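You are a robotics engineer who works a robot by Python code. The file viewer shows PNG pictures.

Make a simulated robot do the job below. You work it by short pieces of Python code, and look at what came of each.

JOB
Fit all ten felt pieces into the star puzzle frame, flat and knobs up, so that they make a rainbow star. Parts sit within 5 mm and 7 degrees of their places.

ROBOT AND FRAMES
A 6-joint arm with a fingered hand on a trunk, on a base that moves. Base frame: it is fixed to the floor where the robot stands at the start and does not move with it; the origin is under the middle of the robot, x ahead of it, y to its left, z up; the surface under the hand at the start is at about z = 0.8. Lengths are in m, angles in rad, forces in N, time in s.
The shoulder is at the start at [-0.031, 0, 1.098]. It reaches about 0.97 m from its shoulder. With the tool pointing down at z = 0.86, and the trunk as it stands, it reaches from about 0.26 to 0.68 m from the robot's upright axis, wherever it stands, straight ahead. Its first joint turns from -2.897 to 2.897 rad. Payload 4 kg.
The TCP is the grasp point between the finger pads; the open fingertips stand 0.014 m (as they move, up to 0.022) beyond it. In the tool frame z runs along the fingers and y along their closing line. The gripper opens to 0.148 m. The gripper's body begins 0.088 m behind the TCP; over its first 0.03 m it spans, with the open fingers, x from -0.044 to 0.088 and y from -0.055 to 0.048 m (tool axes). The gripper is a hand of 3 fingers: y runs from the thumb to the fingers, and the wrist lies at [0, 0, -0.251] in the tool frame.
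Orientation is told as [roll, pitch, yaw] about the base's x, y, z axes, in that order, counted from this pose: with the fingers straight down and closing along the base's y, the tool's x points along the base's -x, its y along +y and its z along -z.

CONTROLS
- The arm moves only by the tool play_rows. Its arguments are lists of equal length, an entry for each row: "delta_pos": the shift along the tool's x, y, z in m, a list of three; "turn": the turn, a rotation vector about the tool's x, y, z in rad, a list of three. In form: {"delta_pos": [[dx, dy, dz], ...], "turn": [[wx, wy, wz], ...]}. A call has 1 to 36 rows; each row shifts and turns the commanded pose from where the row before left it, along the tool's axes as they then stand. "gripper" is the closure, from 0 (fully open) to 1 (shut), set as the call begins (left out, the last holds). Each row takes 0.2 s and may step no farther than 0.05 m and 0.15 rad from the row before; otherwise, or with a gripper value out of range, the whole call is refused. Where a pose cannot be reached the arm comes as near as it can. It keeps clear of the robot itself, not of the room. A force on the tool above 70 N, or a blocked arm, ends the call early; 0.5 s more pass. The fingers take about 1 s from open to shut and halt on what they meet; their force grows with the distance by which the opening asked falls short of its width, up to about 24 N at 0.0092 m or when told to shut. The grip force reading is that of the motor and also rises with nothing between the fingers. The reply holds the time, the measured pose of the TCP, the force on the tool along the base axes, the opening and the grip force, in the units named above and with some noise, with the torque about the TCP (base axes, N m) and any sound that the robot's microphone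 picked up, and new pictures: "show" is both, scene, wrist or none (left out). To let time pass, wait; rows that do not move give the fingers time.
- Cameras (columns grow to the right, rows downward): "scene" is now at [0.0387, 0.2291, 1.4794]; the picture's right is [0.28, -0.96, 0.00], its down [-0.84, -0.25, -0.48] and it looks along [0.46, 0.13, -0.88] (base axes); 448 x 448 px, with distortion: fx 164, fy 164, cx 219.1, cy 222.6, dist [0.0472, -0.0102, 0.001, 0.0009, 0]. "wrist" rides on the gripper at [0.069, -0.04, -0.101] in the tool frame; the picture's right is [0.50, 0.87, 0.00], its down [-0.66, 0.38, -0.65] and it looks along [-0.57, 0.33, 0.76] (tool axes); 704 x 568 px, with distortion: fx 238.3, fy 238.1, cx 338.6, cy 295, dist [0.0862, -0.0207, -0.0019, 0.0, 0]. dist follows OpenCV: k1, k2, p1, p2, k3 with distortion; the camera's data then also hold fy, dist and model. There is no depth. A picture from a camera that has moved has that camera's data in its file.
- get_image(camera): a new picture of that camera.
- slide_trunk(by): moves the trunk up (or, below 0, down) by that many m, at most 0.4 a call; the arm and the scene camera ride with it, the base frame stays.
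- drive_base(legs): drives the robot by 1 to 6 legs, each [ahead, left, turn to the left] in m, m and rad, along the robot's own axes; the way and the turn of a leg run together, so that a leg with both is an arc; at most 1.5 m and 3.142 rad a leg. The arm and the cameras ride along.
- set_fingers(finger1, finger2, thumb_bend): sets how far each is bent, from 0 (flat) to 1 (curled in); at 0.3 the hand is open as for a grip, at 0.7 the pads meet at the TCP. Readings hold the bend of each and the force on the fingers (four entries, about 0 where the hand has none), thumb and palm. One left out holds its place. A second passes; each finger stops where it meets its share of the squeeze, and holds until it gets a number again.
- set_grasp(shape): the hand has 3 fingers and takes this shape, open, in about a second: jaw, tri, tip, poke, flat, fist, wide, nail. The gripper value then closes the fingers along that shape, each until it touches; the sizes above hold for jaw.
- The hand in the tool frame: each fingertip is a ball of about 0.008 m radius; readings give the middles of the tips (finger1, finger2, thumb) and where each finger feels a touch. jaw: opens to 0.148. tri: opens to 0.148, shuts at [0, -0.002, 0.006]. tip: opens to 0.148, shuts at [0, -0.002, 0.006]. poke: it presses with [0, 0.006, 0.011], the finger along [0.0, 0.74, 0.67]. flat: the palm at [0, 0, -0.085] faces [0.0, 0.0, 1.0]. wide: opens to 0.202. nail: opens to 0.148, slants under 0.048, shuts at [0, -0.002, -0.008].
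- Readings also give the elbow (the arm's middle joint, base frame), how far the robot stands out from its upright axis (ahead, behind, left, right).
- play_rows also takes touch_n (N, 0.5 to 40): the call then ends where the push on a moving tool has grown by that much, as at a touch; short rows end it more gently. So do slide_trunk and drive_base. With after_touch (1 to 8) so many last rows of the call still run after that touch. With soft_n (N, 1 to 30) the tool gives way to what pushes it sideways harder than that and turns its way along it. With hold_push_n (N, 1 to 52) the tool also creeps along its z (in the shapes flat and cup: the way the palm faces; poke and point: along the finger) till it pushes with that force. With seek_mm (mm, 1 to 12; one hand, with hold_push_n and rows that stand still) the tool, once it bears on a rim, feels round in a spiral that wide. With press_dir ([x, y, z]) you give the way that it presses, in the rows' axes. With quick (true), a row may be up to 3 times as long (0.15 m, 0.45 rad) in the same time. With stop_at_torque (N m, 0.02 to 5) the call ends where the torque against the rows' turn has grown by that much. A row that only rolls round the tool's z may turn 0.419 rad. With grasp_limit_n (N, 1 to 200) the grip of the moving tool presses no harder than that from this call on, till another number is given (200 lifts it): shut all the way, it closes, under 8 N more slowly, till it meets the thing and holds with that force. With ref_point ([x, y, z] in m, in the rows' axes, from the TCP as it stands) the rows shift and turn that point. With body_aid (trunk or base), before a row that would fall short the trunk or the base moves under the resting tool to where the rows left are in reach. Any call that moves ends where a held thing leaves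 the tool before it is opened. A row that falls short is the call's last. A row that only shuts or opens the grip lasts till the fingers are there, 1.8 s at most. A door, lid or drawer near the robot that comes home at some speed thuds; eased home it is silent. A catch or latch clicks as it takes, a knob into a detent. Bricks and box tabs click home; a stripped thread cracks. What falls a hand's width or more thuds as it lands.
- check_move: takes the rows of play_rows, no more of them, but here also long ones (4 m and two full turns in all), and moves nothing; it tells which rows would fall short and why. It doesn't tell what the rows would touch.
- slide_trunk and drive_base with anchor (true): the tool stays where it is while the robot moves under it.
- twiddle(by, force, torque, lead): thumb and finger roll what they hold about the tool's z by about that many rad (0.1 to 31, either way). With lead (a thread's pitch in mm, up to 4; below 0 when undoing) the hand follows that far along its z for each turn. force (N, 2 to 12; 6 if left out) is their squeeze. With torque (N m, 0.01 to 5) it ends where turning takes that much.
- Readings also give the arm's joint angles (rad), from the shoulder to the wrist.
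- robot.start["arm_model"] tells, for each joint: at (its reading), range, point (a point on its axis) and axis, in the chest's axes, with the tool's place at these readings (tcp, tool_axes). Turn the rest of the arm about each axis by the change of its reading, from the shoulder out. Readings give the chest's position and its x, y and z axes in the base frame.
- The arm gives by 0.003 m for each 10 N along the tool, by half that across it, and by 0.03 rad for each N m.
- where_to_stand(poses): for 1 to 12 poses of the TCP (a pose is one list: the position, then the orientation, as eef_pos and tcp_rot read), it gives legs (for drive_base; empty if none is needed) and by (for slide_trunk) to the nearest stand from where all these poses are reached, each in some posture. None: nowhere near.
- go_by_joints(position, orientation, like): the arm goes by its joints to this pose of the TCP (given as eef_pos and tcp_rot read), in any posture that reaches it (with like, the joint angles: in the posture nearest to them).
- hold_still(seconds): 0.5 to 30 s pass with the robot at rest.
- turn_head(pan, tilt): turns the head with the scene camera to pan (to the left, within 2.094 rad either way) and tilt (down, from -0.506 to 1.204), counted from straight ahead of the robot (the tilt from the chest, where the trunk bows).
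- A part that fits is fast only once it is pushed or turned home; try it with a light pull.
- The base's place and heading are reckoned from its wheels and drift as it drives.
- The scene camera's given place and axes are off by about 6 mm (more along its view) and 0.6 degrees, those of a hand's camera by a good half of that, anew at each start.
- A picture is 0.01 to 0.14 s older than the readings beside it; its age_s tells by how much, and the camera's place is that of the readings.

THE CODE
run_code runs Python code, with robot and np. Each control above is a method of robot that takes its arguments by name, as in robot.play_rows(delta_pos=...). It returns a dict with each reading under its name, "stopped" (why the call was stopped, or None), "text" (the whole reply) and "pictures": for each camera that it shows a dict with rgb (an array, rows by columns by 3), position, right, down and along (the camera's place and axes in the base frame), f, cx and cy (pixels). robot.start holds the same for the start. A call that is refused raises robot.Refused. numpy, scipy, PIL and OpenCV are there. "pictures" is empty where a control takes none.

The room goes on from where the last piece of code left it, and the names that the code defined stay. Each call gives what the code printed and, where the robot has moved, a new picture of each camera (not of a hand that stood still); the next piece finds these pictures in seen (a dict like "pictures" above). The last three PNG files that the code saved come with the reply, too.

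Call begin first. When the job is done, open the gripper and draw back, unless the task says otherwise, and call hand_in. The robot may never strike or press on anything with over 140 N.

Request:
begin()

```text
The code runs in /workdir/runs/start0.
time: 0.0
eef_pos: [0.4412, -0.0637, 1.0771]
tcp_rot: [-0.001, 0.0, 0.001]
force: [0.7, -0.7, 0.5]
ft_torque: [-0.02, 0.01, -0.01]
grip_width: 0.148
grasp_force: 0.0
shape: jaw
bend: [0.3, 0.3, 0.3]
finger forces: [0.1, 0.0, 0.0, 0.0, 0.0, 0.0]
fingertips: [[0.0709, 0.0417, 0.0058], [-0.0712, 0.0409, 0.0061], [0.0002, -0.0818, 0.006]]
joint angles: [0.147, 0.152, 0.0, 1.712, 0.024, 1.124, -1.726]
elbow: [0.1197, -0.0164, 1.444]
trunk travel left (down, up): [-0.25, 0.067]
robot x, y, heading: [-0.0004, -0.0014, -0.001]
stands out: [0.524, 0.293, 0.353, 0.26]
chest position: [-0.0595, 0.0005, 1.1022]
chest axes: [[0.988, 0.0, -0.1541], [0.0, 1.0, 0.0], [0.1541, 0.0, 0.988]]
head pan, tilt: [0.286, 1.075]
at 0 s; pictures: scene, wrist
```

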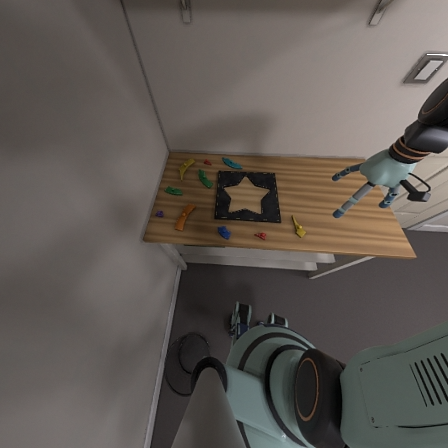

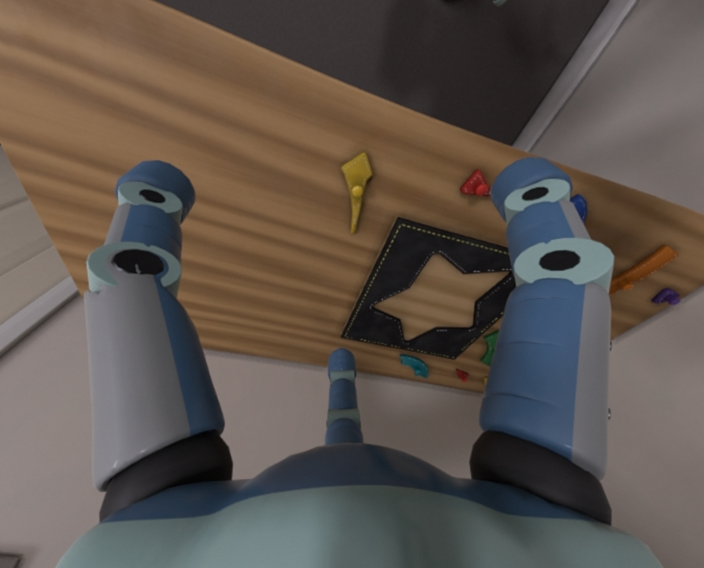

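```python
import numpy as np, cv2, json, time
from PIL import Image
s=robot.start
for k,v in s.items():
    if k=='pictures':
        for c,p in v.items():
            print(c,{kk:(vv if kk!='rgb' else vv.shape) for kk,vv in p.items()})
    elif k!='text': print(k,v)
im=s['pictures']['scene']['rgb']
Image.fromarray(im[140:270,135:335]).resize((1400,910),Image.BICUBIC).save('a.png')
```

```text
stopped None
time 0.0
eef_pos [0.4412, -0.0637, 1.0771]
tcp_rot [-0.001, 0.0, 0.001]
force [0.7, -0.7, 0.5]
ft_torque [-0.02, 0.01, -0.01]
grip_width 0.148
grasp_force 0.0
shape jaw
bend [0.3, 0.3, 0.3]
finger forces [0.1, 0.0, 0.0, 0.0, 0.0, 0.0]
fingertips [[0.0709, 0.0417, 0.0058], [-0.0712, 0.0409, 0.0061], [0.0002, -0.0818, 0.006]]
joint angles [0.147, 0.152, 0.0, 1.712, 0.024, 1.124, -1.726]
elbow [0.1197, -0.0164, 1.444]
trunk travel left (down, up) [-0.25, 0.067]
robot x, y, heading [-0.0004, -0.0014, -0.001]
stands out [0.524, 0.293, 0.353, 0.26]
chest position [-0.0595, 0.0005, 1.1022]
chest axes [[0.988, 0.0, -0.1541], [0.0, 1.0, 0.0], [0.1541, 0.0, 0.988]]
head pan, tilt [0.286, 1.075]
scene {'position': array([0.0387, 0.2291, 1.4794]), 'right': array([ 0.2821, -0.9594,  0.    ]), 'down': array([-0.8436, -0.2481, -0.4762]), 'along': array([ 0.4569,  0.1343, -0.8793]), 'f': 164.0, 'cx': 219.1, 'cy': 222.6, 'fy': 164.0, 'dist': array([ 0.0472, -0.0102,  0.001 ,  0.0009,  0.    ]), 'model': 'radial', 'age_s': 0.045, 'rgb': (448, 448, 3)}
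wrist {'position': array([ 0.3742, -0.1043,  1.1792]), 'right': array([-4.994e-01,  8.664e-01, -7.000e-04]), 'down': array([0.6556, 0.3783, 0.6535]), 'along': array([ 0.5664,  0.3259, -0.7569]), 'f': 238.3, 'cx': 338.6, 'cy': 295.0, 'fy': 238.1, 'dist': array([ 0.0862, -0.0207, -0.0019,  0.    ,  0.    ]), 'model': 'radial', 'age_s': 0.023, 'rgb': (568, 704, 3)}
arm_model {'at': [0.14573, 0.15115, 0.0, 1.71287, 0.02478, 1.12452, -1.72561], 'range': [[-2.86234, 2.86234], [-1.46608, 2.05949], [0.0, 0.0], [0.03491, 2.56563], [-2.86234, 2.86234], [-2.00713, 2.00713], [-3.00197, 3.00197]], 'point': [[0.03, 0.0, -0.1675], [0.03, 0.0, 0.0], [0.0467, -0.0025, 0.111], [0.123, -0.0137, 0.3644], [0.2386, -0.0306, 0.3688], [0.4612, -0.0633, 0.3009], [0.472, -0.0633, 0.2317]], 'axis': [[0.0, 0.0, -1.0], [0.1453, 0.9894, 0.0], [0.0, 0.0, 0.0], [0.1453, 0.9894, 0.0], [0.9472, -0.1391, -0.289], [0.1523, 0.988, 0.0238], [0.1542, 0.0, -0.988]], 'slides': [False, False, False, False, False, False, False], 'tcp': [0.4998, -0.0633, 0.0532], 'tool_axes': [[-0.988, 0.0, -0.1542], [0.0, 1.0, 0.0], [0.1542, 0.0, -0.988]]}
at 0 s; pictures: a.png
```

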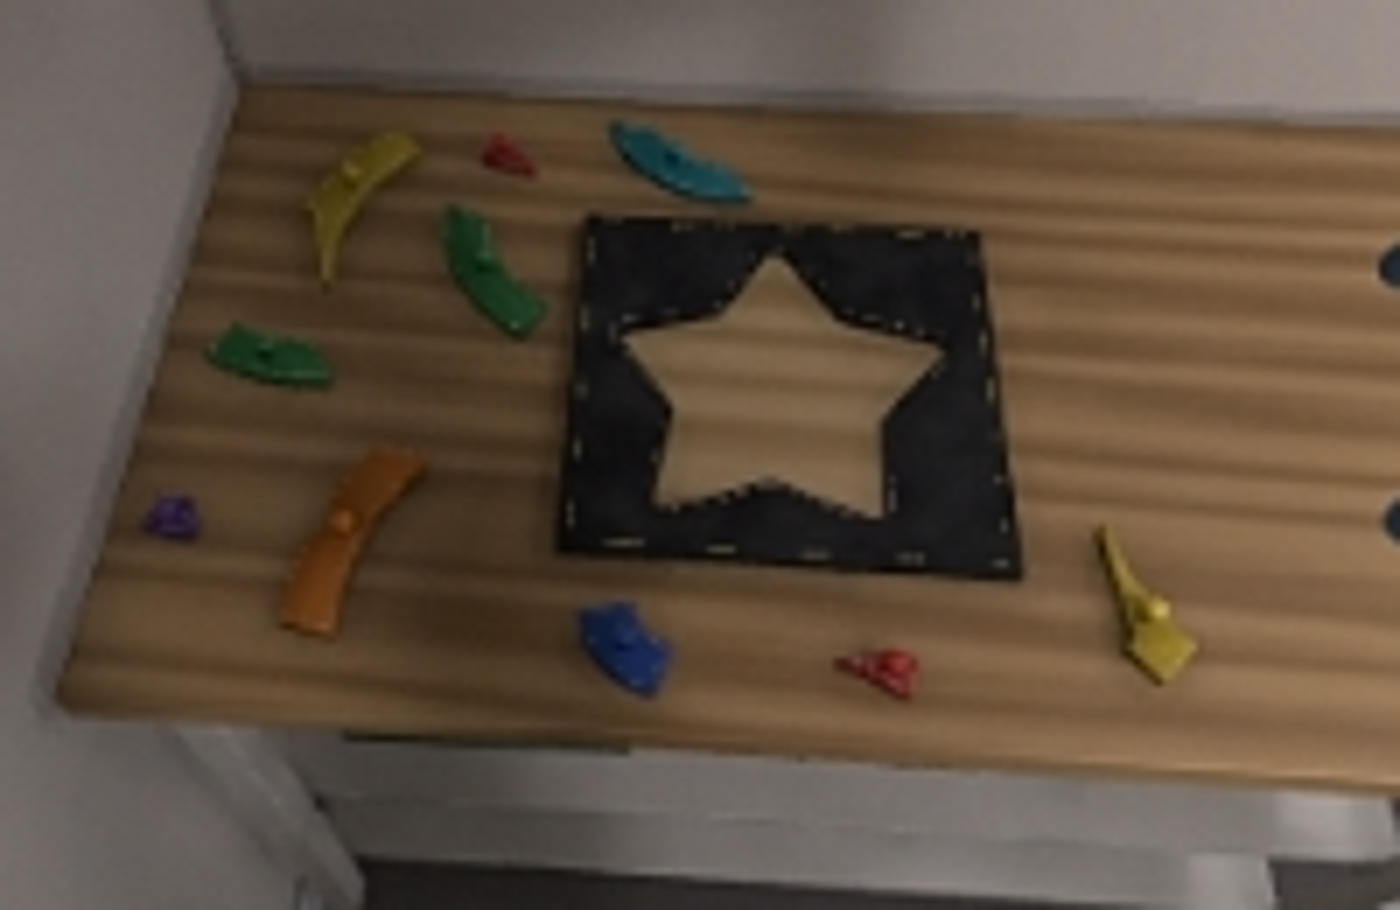

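```python
helpers = r'''
import numpy as np, cv2, pickle, time
from PIL import Image, ImageDraw
from scipy.spatial.transform import Rotation as Rot
R0=np.diag([-1.,1.,-1.])
def Rtool(rpy): return Rot.from_euler('xyz',rpy).as_matrix()@R0
def rpy_of(R): return Rot.from_matrix(R@R0.T).as_euler('xyz')
def camR(p): return np.array([p['right'],p['down'],p['along']],float)
def project(p,P):
    P=np.asarray(P,float); c=(P-np.array(p['position']))@camR(p).T
    z=np.where(c[...,2]>1e-4,c[...,2],np.nan)
    x=c[...,0]/z; y=c[...,1]/z
    k1,k2,p1,p2,k3=p['dist']; r2=x*x+y*y
    r2=np.where(r2<4.2,r2,np.nan)
    g=1+k1*r2+k2*r2*r2+k3*r2**3
    xd=x*g+2*p1*x*y+p2*(r2+2*x*x); yd=y*g+p1*(r2+2*y*y)+2*p2*x*y
    return np.stack([p['f']*xd+p['cx'],p['fy']*yd+p['cy']],-1)
def ray(p,uv):
    uv=np.asarray(uv,float)
    xd=(uv[...,0]-p['cx'])/p['f']; yd=(uv[...,1]-p['cy'])/p['fy']
    k1,k2,p1,p2,k3=p['dist']; x=xd.copy(); y=yd.copy()
    for i in range(30):
        r2=x*x+y*y; g=1+k1*r2+k2*r2*r2+k3*r2**3
        x=(xd-(2*p1*x*y+p2*(r2+2*x*x)))/g; y=(yd-(p1*(r2+2*y*y)+2*p2*x*y))/g
    d=np.stack([x,y,np.ones_like(x)],-1)@camR(p)
    return d/np.linalg.norm(d,axis=-1,keepdims=True)
def onplane(p,uv,z):
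    d=ray(p,uv); o=np.array(p['position']); t=(z-o[2])/d[...,2]
    return o+d*t[...,None]
def ortho(p,z,x0,x1,y0,y1,res,interp=cv2.INTER_CUBIC):
    # picture up = +x, picture left = +y
    xs=x1-(np.arange(int(round((x1-x0)/res)))+.5)*res; ys=y1-(np.arange(int(round((y1-y0)/res)))+.5)*res
    X,Y=np.meshgrid(xs,ys,indexing='ij')
    uv=project(p,np.stack([X,Y,np.full_like(X,z)],-1)); uv=np.nan_to_num(uv,nan=-100).astype(np.float32)
    return cv2.remap(np.ascontiguousarray(p['rgb']),uv[...,0],uv[...,1],interp)
def grid(im,x0,x1,y0,y1,res,step=0.05,lines=True):
    I=Image.fromarray(im); d=ImageDraw.Draw(I,'RGBA')
    for x in np.arange(np.ceil(x0/step)*step,x1,step):
        r=(x1-x)/res-.5
        d.line([(0,r),(I.width if lines else 10,r)],fill=(255,255,255,70)); d.text((2,r),'%.3f'%x,fill=(255,255,255,255))
    for y in np.arange(np.ceil(y0/step)*step,y1,step):
        c=(y1-y)/res-.5
        d.line([(c,0),(c,I.height if lines else 10)],fill=(255,255,255,70)); d.text((c+2,2),'%.3f'%y,fill=(255,255,255,255))
    return I
'''
open('helpers.py','w').write(helpers); exec(helpers)
B=(0.3,0.95,-0.3,0.9)
o=ortho(s['pictures']['scene'],0.8,*B,0.001); grid(o,*B,0.001).save('a.png')
o=ortho(s['pictures']['wrist'],0.8,*B,0.001); grid(o,*B,0.001).save('b.png')
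```

```text
at 0 s; pictures: a.png, b.png
```

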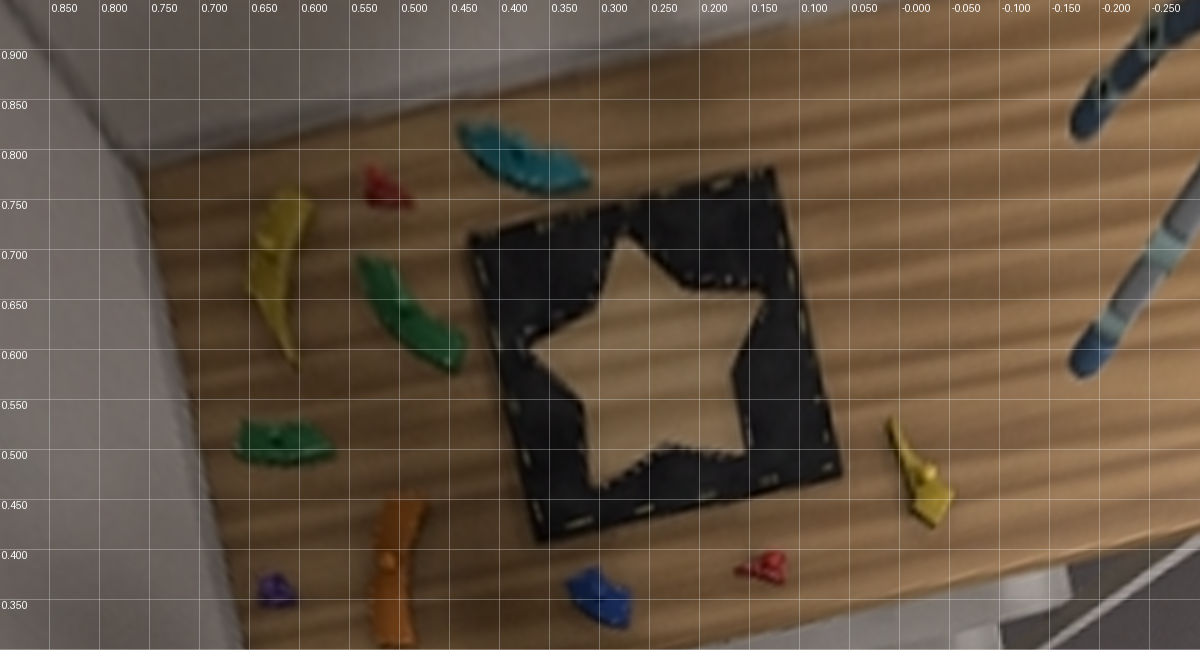

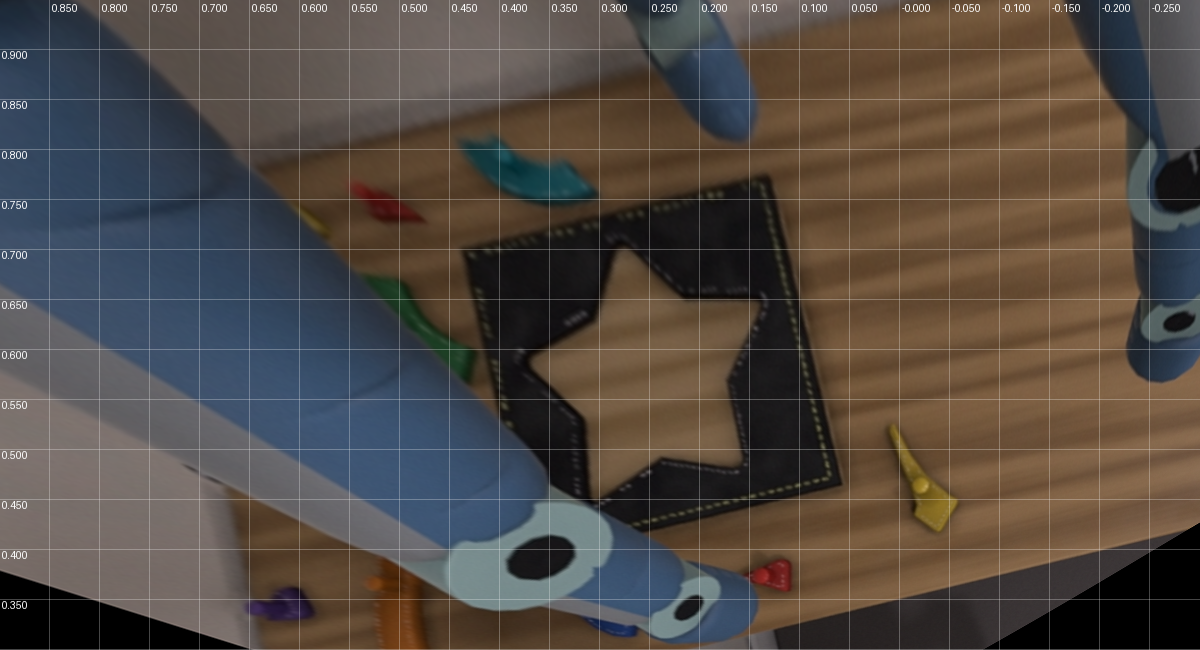

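```python
ims=[]
for pan,tilt in [(1.2,0.9),(0.0,0.2),(-0.6,1.1),(2.0,1.0),(0.286,1.204),(0.286,0.3)]:
    r=robot.turn_head(pan=pan,tilt=tilt); ims.append(r['pictures']['scene'])
look=ims
Image.fromarray(np.vstack([np.hstack([i['rgb'] for i in ims[:3]]),np.hstack([i['rgb'] for i in ims[3:]])])).save('a.png')
r=robot.turn_head(pan=0.286,tilt=1.075)
pts=[(0.70,0.63),(0.76,0.52),(0.795,0.385),(0.635,0.49),(0.51,0.62),(0.36,0.625),(0.39,0.51),(0.35,0.30),(0.38,0.135),(0.47,-0.025),(0.58,0.25)]
r=robot.where_to_stand(poses=[[x,y,0.82,0,0,0] for x,y in pts]); print(r['text'])
r=robot.where_to_stand(poses=[[x,y,0.82,0,0,0] for x,y in pts[7:]]); print(r['text'])
```

```text
legs: None
by: None
legs: [[0.075, 0.075, 0.0]]
by: 0.0
at 13 s; pictures: scene, wrist, a.png
```

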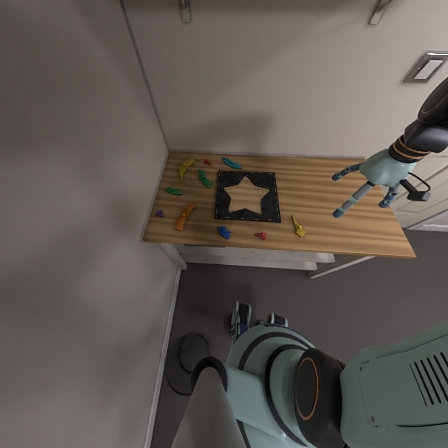

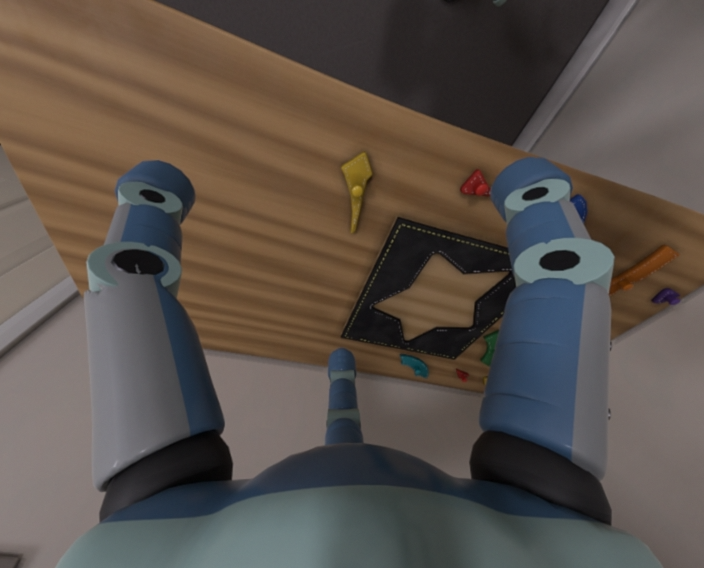

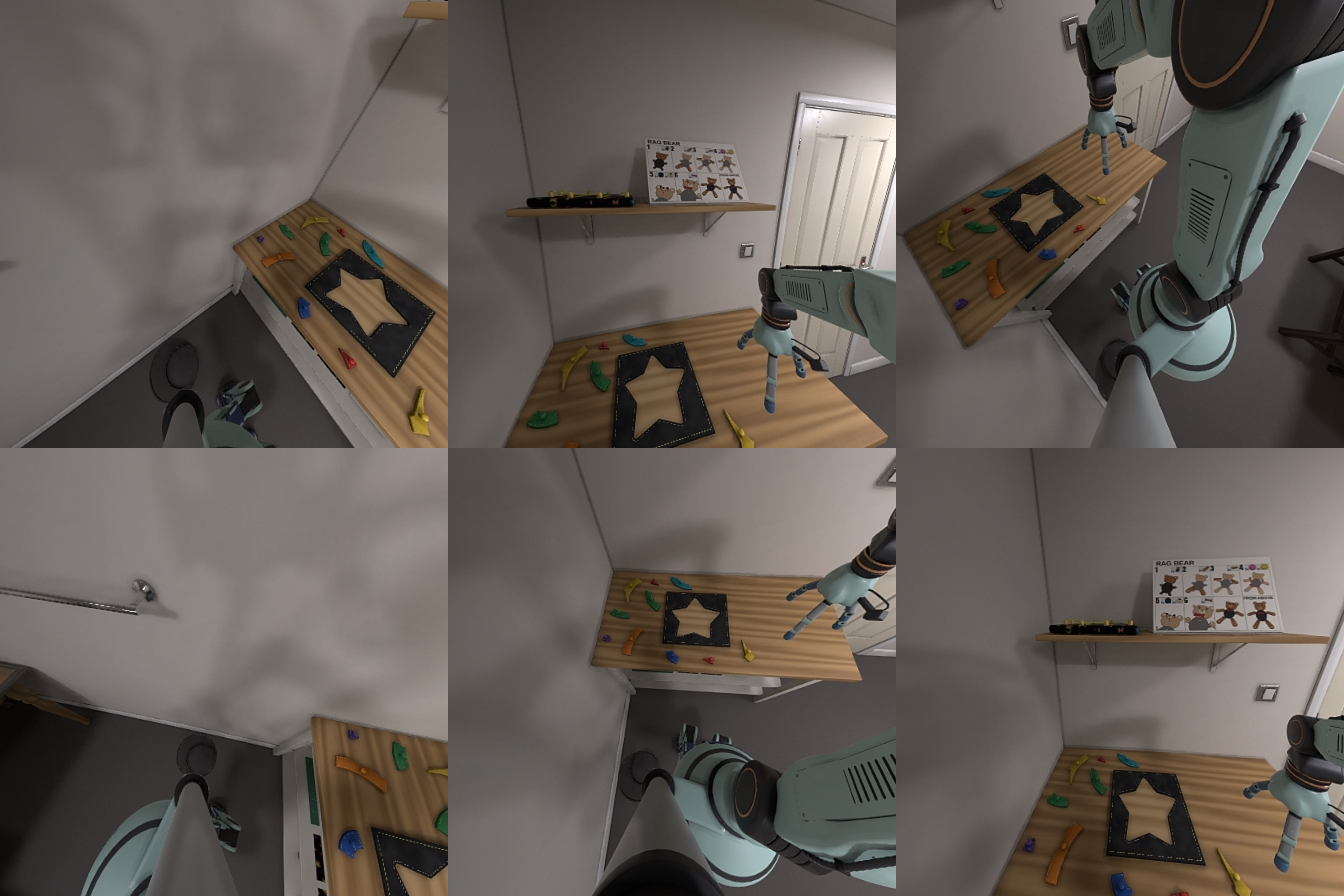

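```python
Image.fromarray(look[4]['rgb'][200:448,100:400]).resize((1200,992),Image.BICUBIC).save('a.png')
Image.fromarray(look[5]['rgb'][80:448,80:448]).resize((1104,1104),Image.BICUBIC).save('b.png')
p=s['pictures']['scene']
for uv in [(169,152.5),(143.5,240.5),(416,257),(365,158.5),(320,158)]:
    print(uv,onplane(p,uv,0.8).round(3))
for uv in [(182,268),(143,447),(240,303),(280,314)]:
    print(uv,onplane(p,uv,0.0).round(3))
B=(-0.5,1.0,-0.7,0.9)
o=ortho(look[4],0.0,*B,0.0015); grid(o,*B,0.0015,0.1).save('c.png')
```

```text
(169, 152.5) [0.769 0.76  0.8  ]
(143.5, 240.5) [0.212 0.628 0.8  ]
(416, 257) [ 0.466 -0.478  0.8  ]
(365, 158.5) [ 1.029 -0.35   0.8  ]
(320, 158) [ 0.969 -0.11   0.8  ]
(182, 268) [0.275 0.642 0.   ]
(143, 447) [-0.714  0.463  0.   ]
(240, 303) [0.151 0.087 0.   ]
(280, 314) [ 0.167 -0.225  0.   ]
at 13 s; pictures: a.png, b.png, c.png
```

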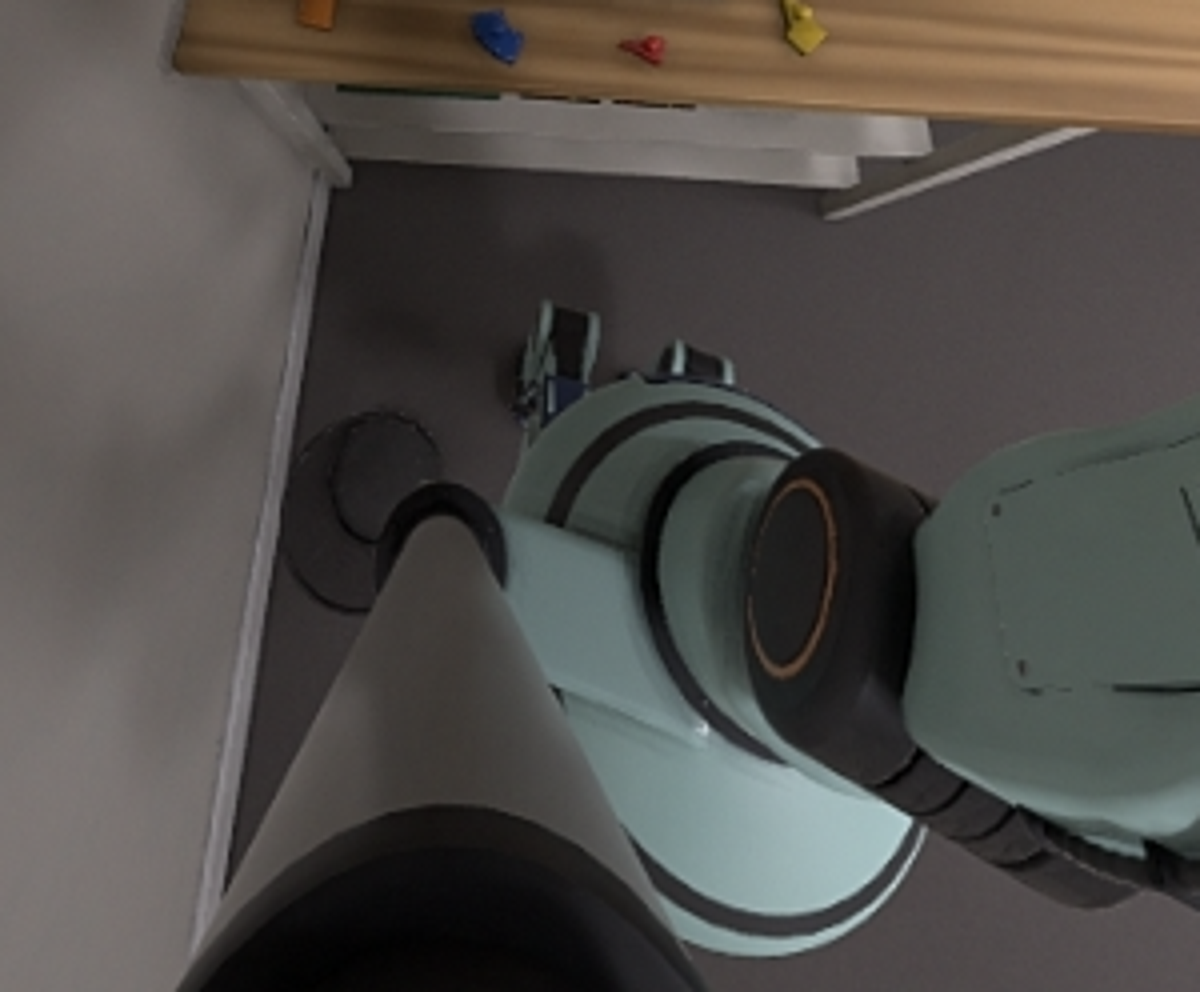

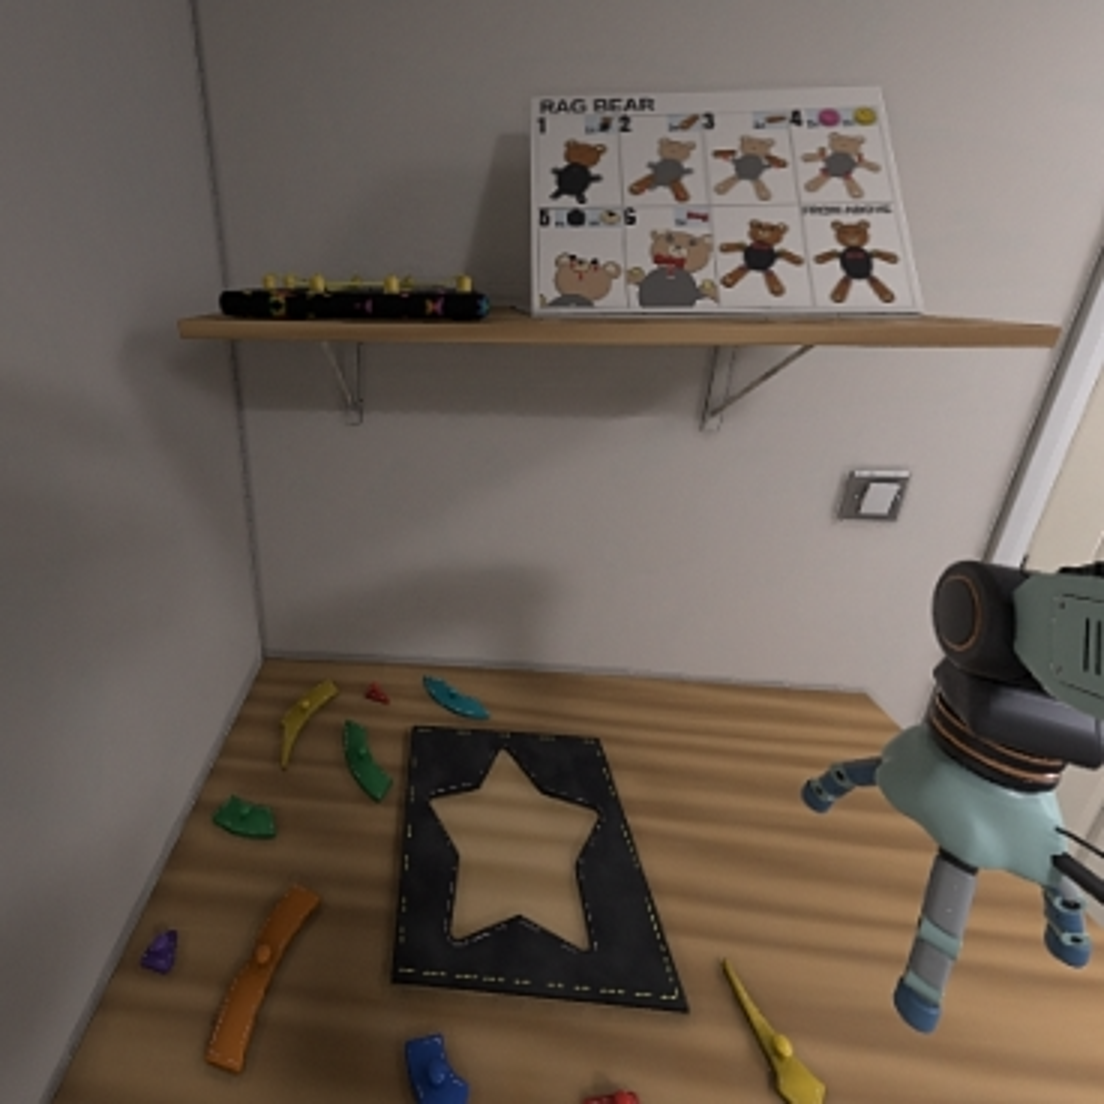

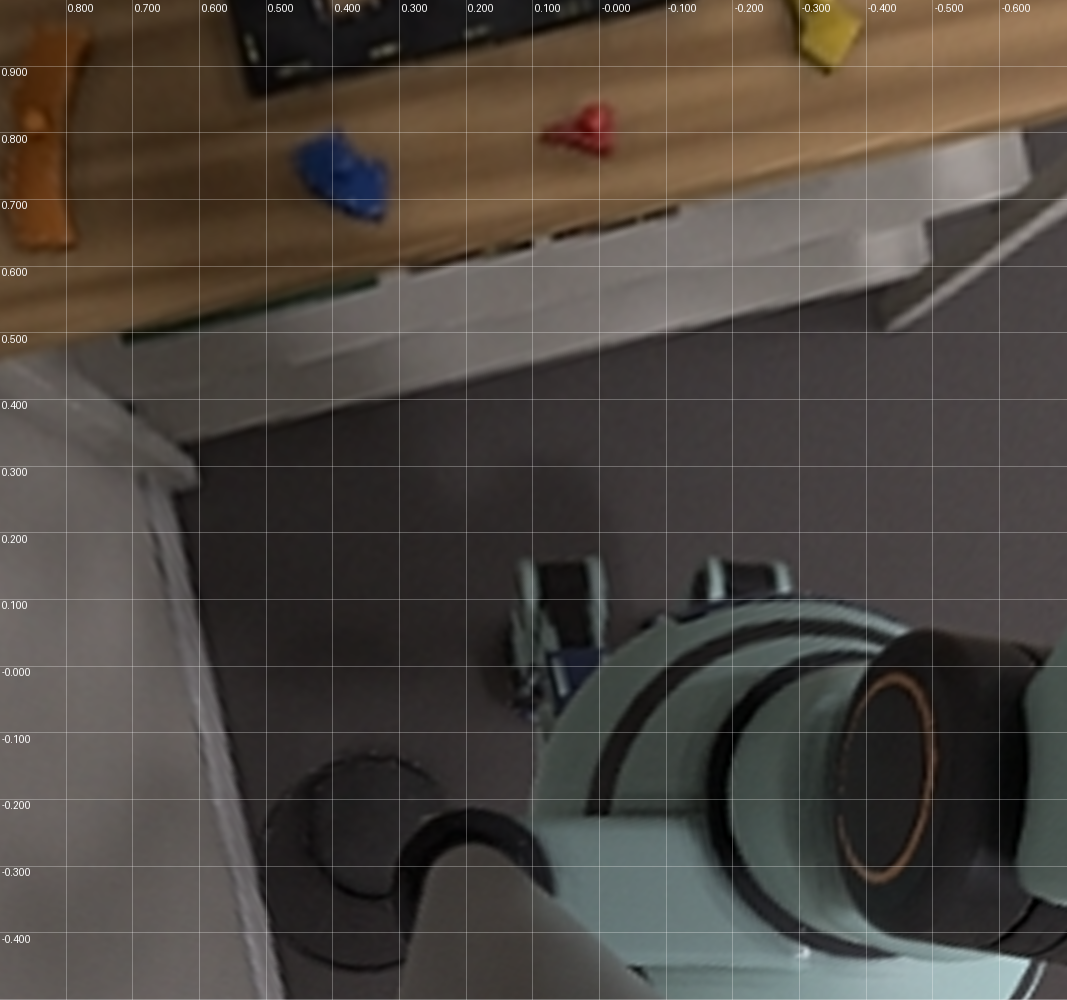

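```python
h2=r'''
TH=np.radians(12.93)
def uv_of(p): return np.array([p[0]*np.cos(TH)+p[1]*np.sin(TH),-p[0]*np.sin(TH)+p[1]*np.cos(TH)])
def xy_of(u,v): return np.array([u*np.cos(TH)-v*np.sin(TH),u*np.sin(TH)+v*np.cos(TH)])
class St: pass
def upd(r):
    S.r=r; S.p=np.array(r['eef_pos'],float); S.R=Rtool(r['tcp_rot'])
    if r.get('stopped'): print('STOPPED:',r['stopped'])
    return r
def brief(r=None):
    r=r or S.r
    print('t',r['time'],'p',r['eef_pos'],'rot',r['tcp_rot'],'F',r['force'],'w',r['grip_width'],'gf',r['grasp_force'],'q',r['joint angles'])
def rows_to(p1,R1=None,step=0.03,astep=0.12,p0=None,Rs=None,ease=True):
    p0=S.p if p0 is None else np.array(p0,float); Rs=S.R if Rs is None else Rs
    R1=Rs if R1 is None else R1
    p1=np.array(p1,float); w=Rot.from_matrix(Rs.T@R1).as_rotvec()
    n=max(1,int(np.ceil(max(np.linalg.norm(p1-p0)/step,np.linalg.norm(w)/astep))))
    ws=np.ones(n)
    if ease and n>=3: ws=np.r_[0.35,0.65,np.ones(n-2),0.65,0.35]
    ws=ws/ws.sum(); dp=[];dw=[];Rc=Rs.copy()
    for a in ws:
        dp.append((Rc.T@(p1-p0)*a).tolist()); dw.append((w*a).tolist()); Rc=Rc@Rot.from_rotvec(w*a).as_matrix()
    return dp,dw
def play(dp,dw,**kw):
    for i in range(0,len(dp),36):
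        r=upd(robot.play_rows(delta_pos=dp[i:i+36],turn=dw[i:i+36],**kw))
        if r.get('stopped'): break
    return r
def move(p1,R1=None,step=0.03,astep=0.12,**kw):
    dp,dw=rows_to(p1,R1,step,astep); return play(dp,dw,**kw)
def chk(p1,R1=None):
    dp,dw=rows_to(p1,R1,0.06,0.2,ease=False); r=robot.check_move(delta_pos=dp,turn=dw); return r['text']
def still(n=2,**kw): return play([[0,0,0]]*n,[[0,0,0]]*n,**kw)
def Ryaw(a): return Rtool([0,0,a])
'''
open('h2.py','w').write(h2); exec(h2); S=St()
r=upd(robot.slide_trunk(by=-0.08)); print(r['text'])
r=upd(robot.slide_trunk(by=0.14)); print(r['text'])
```

```text
time: 14.5
eef_pos: [0.4417, -0.0627, 0.9983]
tcp_rot: [-0.001, 0.0, 0.001]
force: [0.3, -0.2, -0.1]
ft_torque: [-0.02, 0.01, -0.02]
grip_width: 0.148
grasp_force: 0.1
shape: jaw
bend: [0.3, 0.3, 0.3]
finger forces: [0.1, 0.0, 0.0, 0.0, 0.0, 0.0]
fingertips: [[0.0709, 0.0417, 0.0058], [-0.0712, 0.0409, 0.0061], [0.0002, -0.0818, 0.006]]
joint angles: [0.145, 0.136, 0.0, 1.686, 0.03, 1.131, -1.726]
elbow: [0.1175, -0.0155, 1.3635]
trunk travel left (down, up): [-0.17, 0.147]
robot x, y, heading: [-0.0004, -0.0014, -0.001]
stands out: [0.525, 0.313, 0.353, 0.26]
chest position: [-0.0681, -0.0012, 1.026]
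chest axes: [[0.9819, 0.0, -0.1894], [0.0, 1.0, 0.0], [0.1894, 0.0, 0.9819]]
head pan, tilt: [0.284, 1.075]
time: 16.8
eef_pos: [0.4381, -0.0631, 1.1375]
tcp_rot: [-0.003, 0.0, 0.001]
force: [0.6, 0.3, 0.5]
ft_torque: [0.0, -0.02, 0.02]
grip_width: 0.148
grasp_force: 0.0
shape: jaw
bend: [0.3, 0.3, 0.3]
finger forces: [0.0, 0.0, 0.0, 0.0, 0.1, 0.0]
fingertips: [[0.0709, 0.0417, 0.0058], [-0.0712, 0.0409, 0.0061], [0.0002, -0.0818, 0.006]]
joint angles: [0.145, 0.175, 0.0, 1.794, 0.01, 1.091, -1.719]
elbow: [0.1205, -0.0158, 1.5146]
trunk travel left (down, up): [-0.31, 0.007]
robot x, y, heading: [-0.0006, -0.0014, -0.001]
stands out: [0.521, 0.26, 0.353, 0.26]
chest position: [-0.0434, -0.0007, 1.1642]
chest axes: [[0.9966, 0.0, -0.0821], [0.0, 1.0, 0.0], [0.0821, 0.0, 0.9966]]
head pan, tilt: [0.284, 1.075]
at 17 s; pictures: scene, wrist
```

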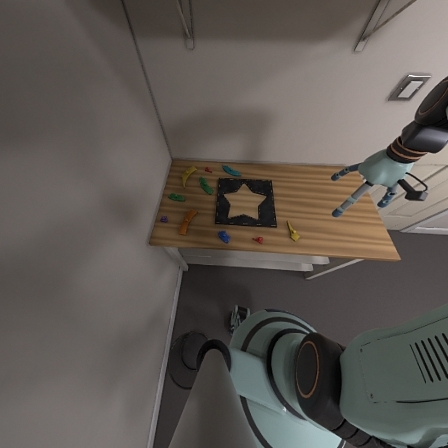

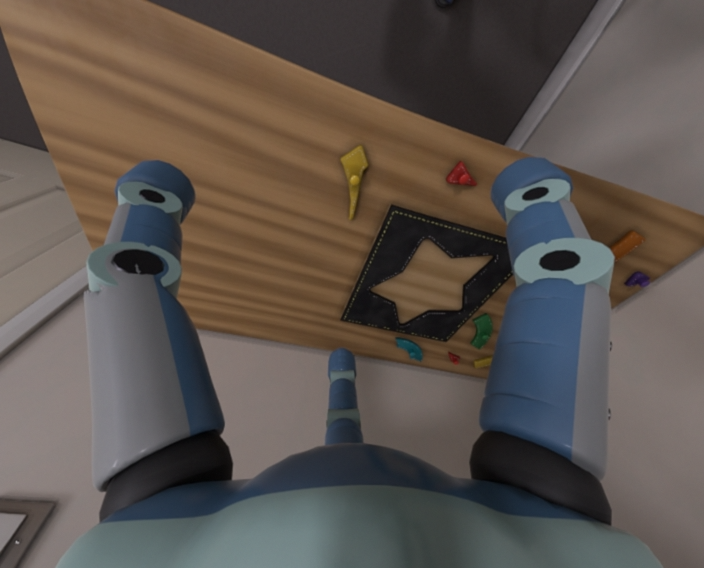

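```python
ims=[]
def W(): 
    r=robot.get_image(camera='wrist'); return r['pictures']['wrist']
for sh,g in [('tip',0.75),('tri',0.75),('nail',0.75),('jaw',0.75),('fist',None),('wide',None)]:
    r=upd(robot.set_grasp(shape=sh))
    if g is not None: r=still(3,gripper=g)
    print(sh,r['grip_width'],r['bend'],r['fingertips'])
    ims.append(W()['rgb'])
Image.fromarray(np.vstack([np.hstack(ims[:3]),np.hstack(ims[3:])])).save('a.png')
r=robot.get_image(camera='wrist'); print(r.keys()); print(r['text'])
```

```text
tip 0.0358 [0.61, 0.61, 0.6] [[0.0221, 0.0123, 0.0058], [-0.0217, 0.0116, 0.0065], [0.0, -0.0263, 0.0057]]
tri 0.0365 [0.62, 0.62, 0.6] [[0.0208, 0.0122, 0.0046], [-0.0213, 0.0119, 0.0056], [-0.0003, -0.0253, 0.0053]]
nail 0.037 [0.64, 0.64, 0.53] [[0.0227, 0.0124, -0.0077], [-0.0229, 0.0129, -0.0083], [-0.0002, -0.0269, -0.0083]]
jaw 0.0356 [0.6, 0.6, 0.61] [[0.0224, 0.0127, 0.0054], [-0.0223, 0.0128, 0.0063], [0.0004, -0.0259, 0.0059]]
fist 0.0 [0.84, 0.93, 1.0] [[-0.0128, -0.0097, -0.014], [0.0136, -0.0236, -0.0318], [-0.0004, 0.0312, -0.0327]]
wide 0.1682 [0.28, 0.28, 0.11] [[0.0739, 0.0424, 0.0044], [-0.076, 0.0387, 0.0039], [0.0004, -0.0971, -0.004]]
dict_keys(['stopped', 'text', 'taken', 'pictures'])
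taken
at 34 s; pictures: scene, wrist
```

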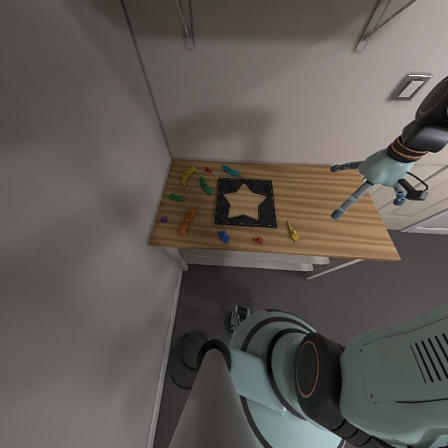

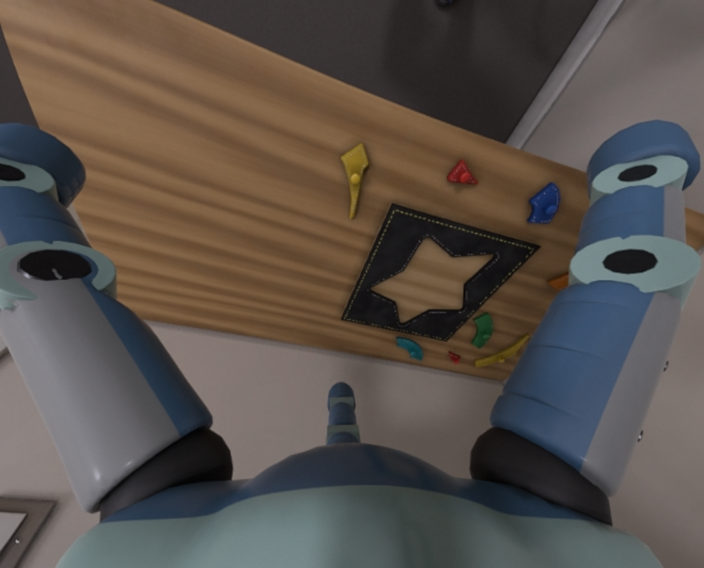

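View /workdir/runs/start0/a.png

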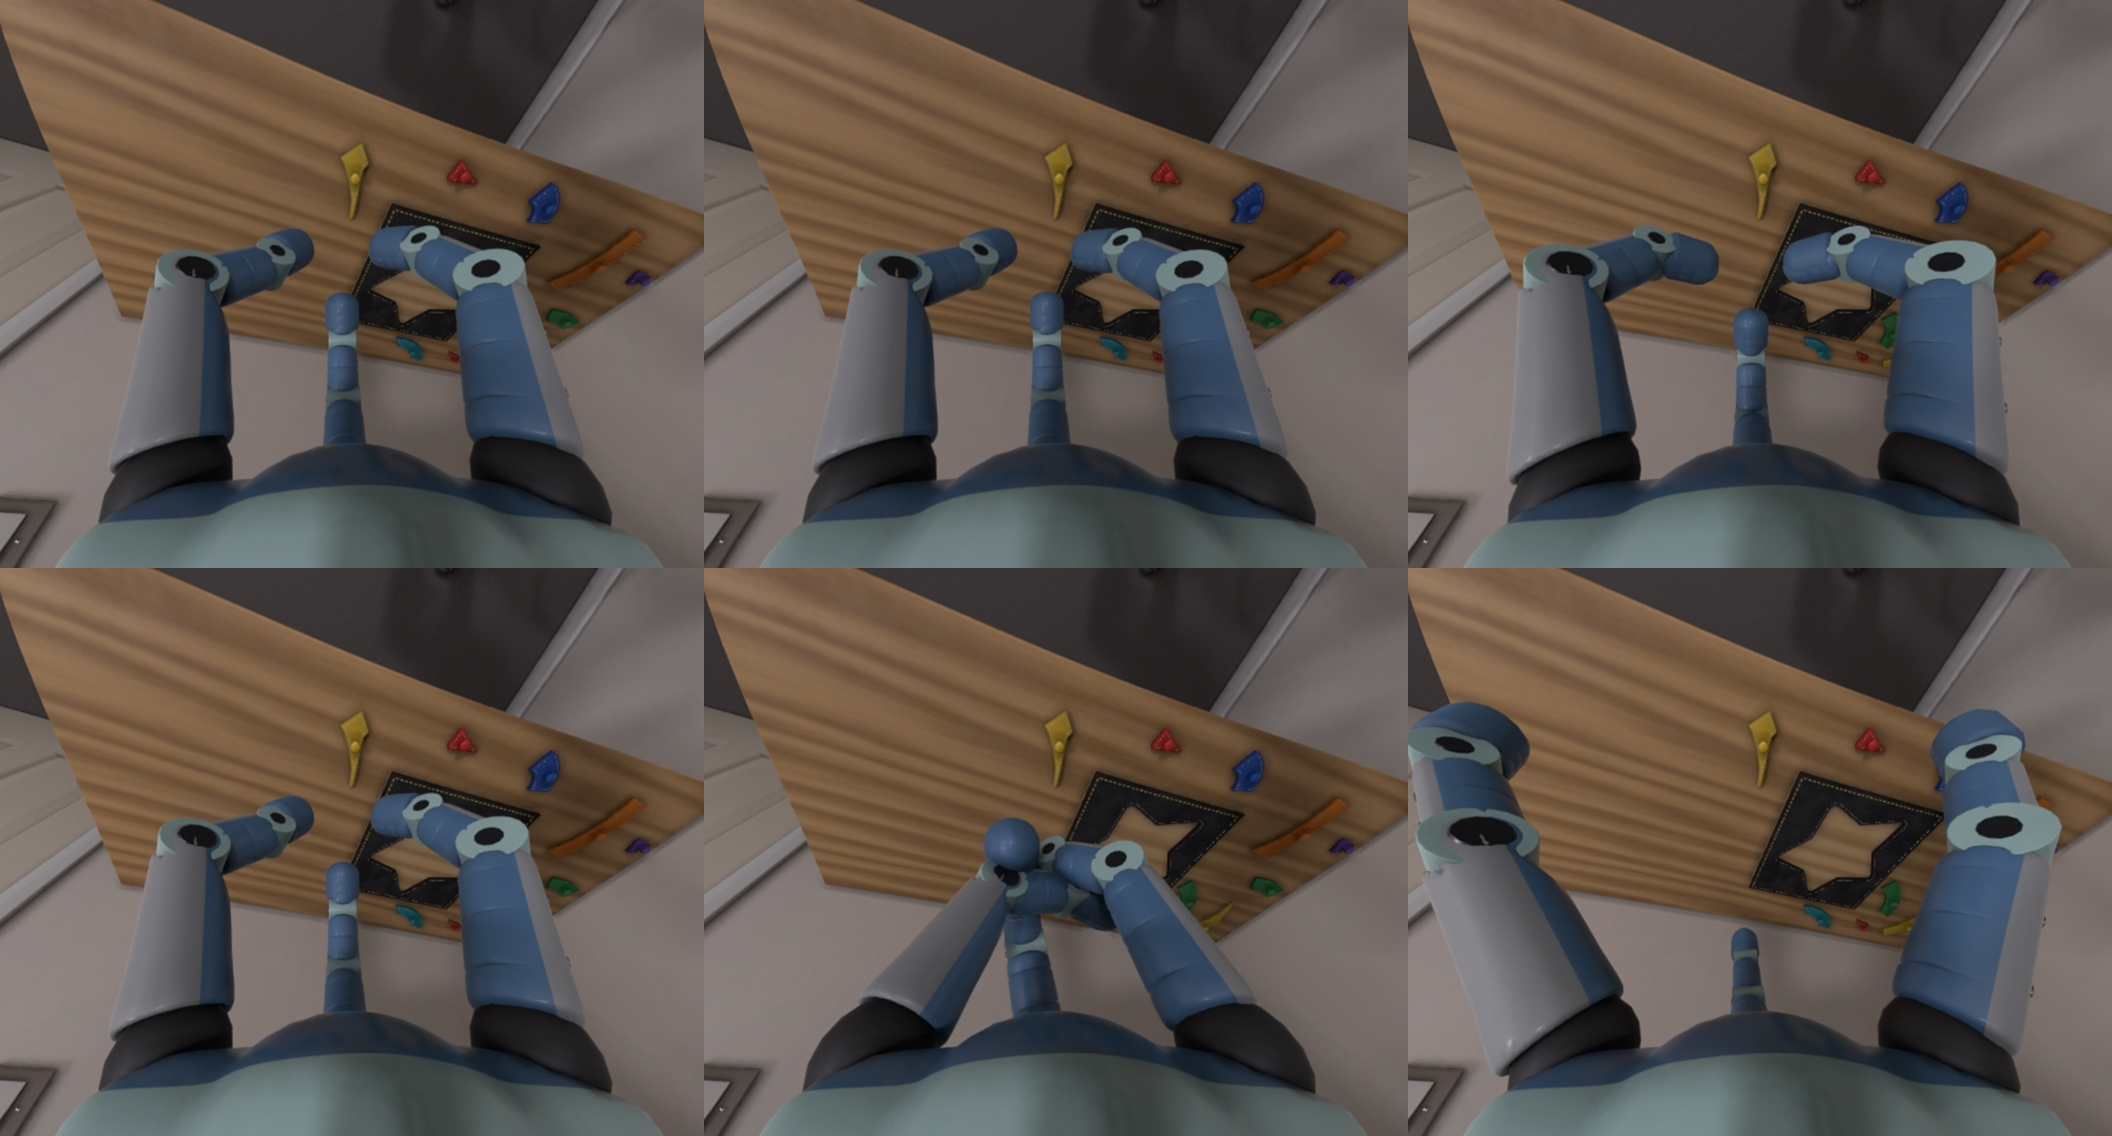

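```python
r=upd(robot.set_grasp(shape='tri'))
p0=S.p.copy()
move(p0,Ryaw(-1.8)); brief(); a=W()
move(p0,Ryaw(-3.6)); brief(); b=W()
Image.fromarray(np.hstack([a['rgb'],b['rgb'][::-1,::-1]])).save('a.png')
r=robot.turn_head(pan=-1.3,tilt=0.7); Image.fromarray(r['pictures']['scene']['rgb']).resize((896,896)).save('b.png')
r=robot.turn_head(pan=0.286,tilt=1.075)
```

```text
t 39.1 p [0.4419, -0.0642, 1.1372] rot [-0.002, 0.005, -1.802] F [-0.3, -0.2, 0.8] w 0.1484 gf 0.2 q [0.148, 0.175, 0.0, 1.791, 0.019, 1.096, 0.075]
t 42.7 p [0.44, -0.0613, 1.1391] rot [0.003, -0.005, 2.684] F [-0.3, -0.6, 0.4] w 0.1484 gf 0.1 q [0.141, 0.171, 0.0, 1.794, 0.014, 1.098, 1.881]
at 47 s; pictures: scene, wrist, a.png, b.png
```

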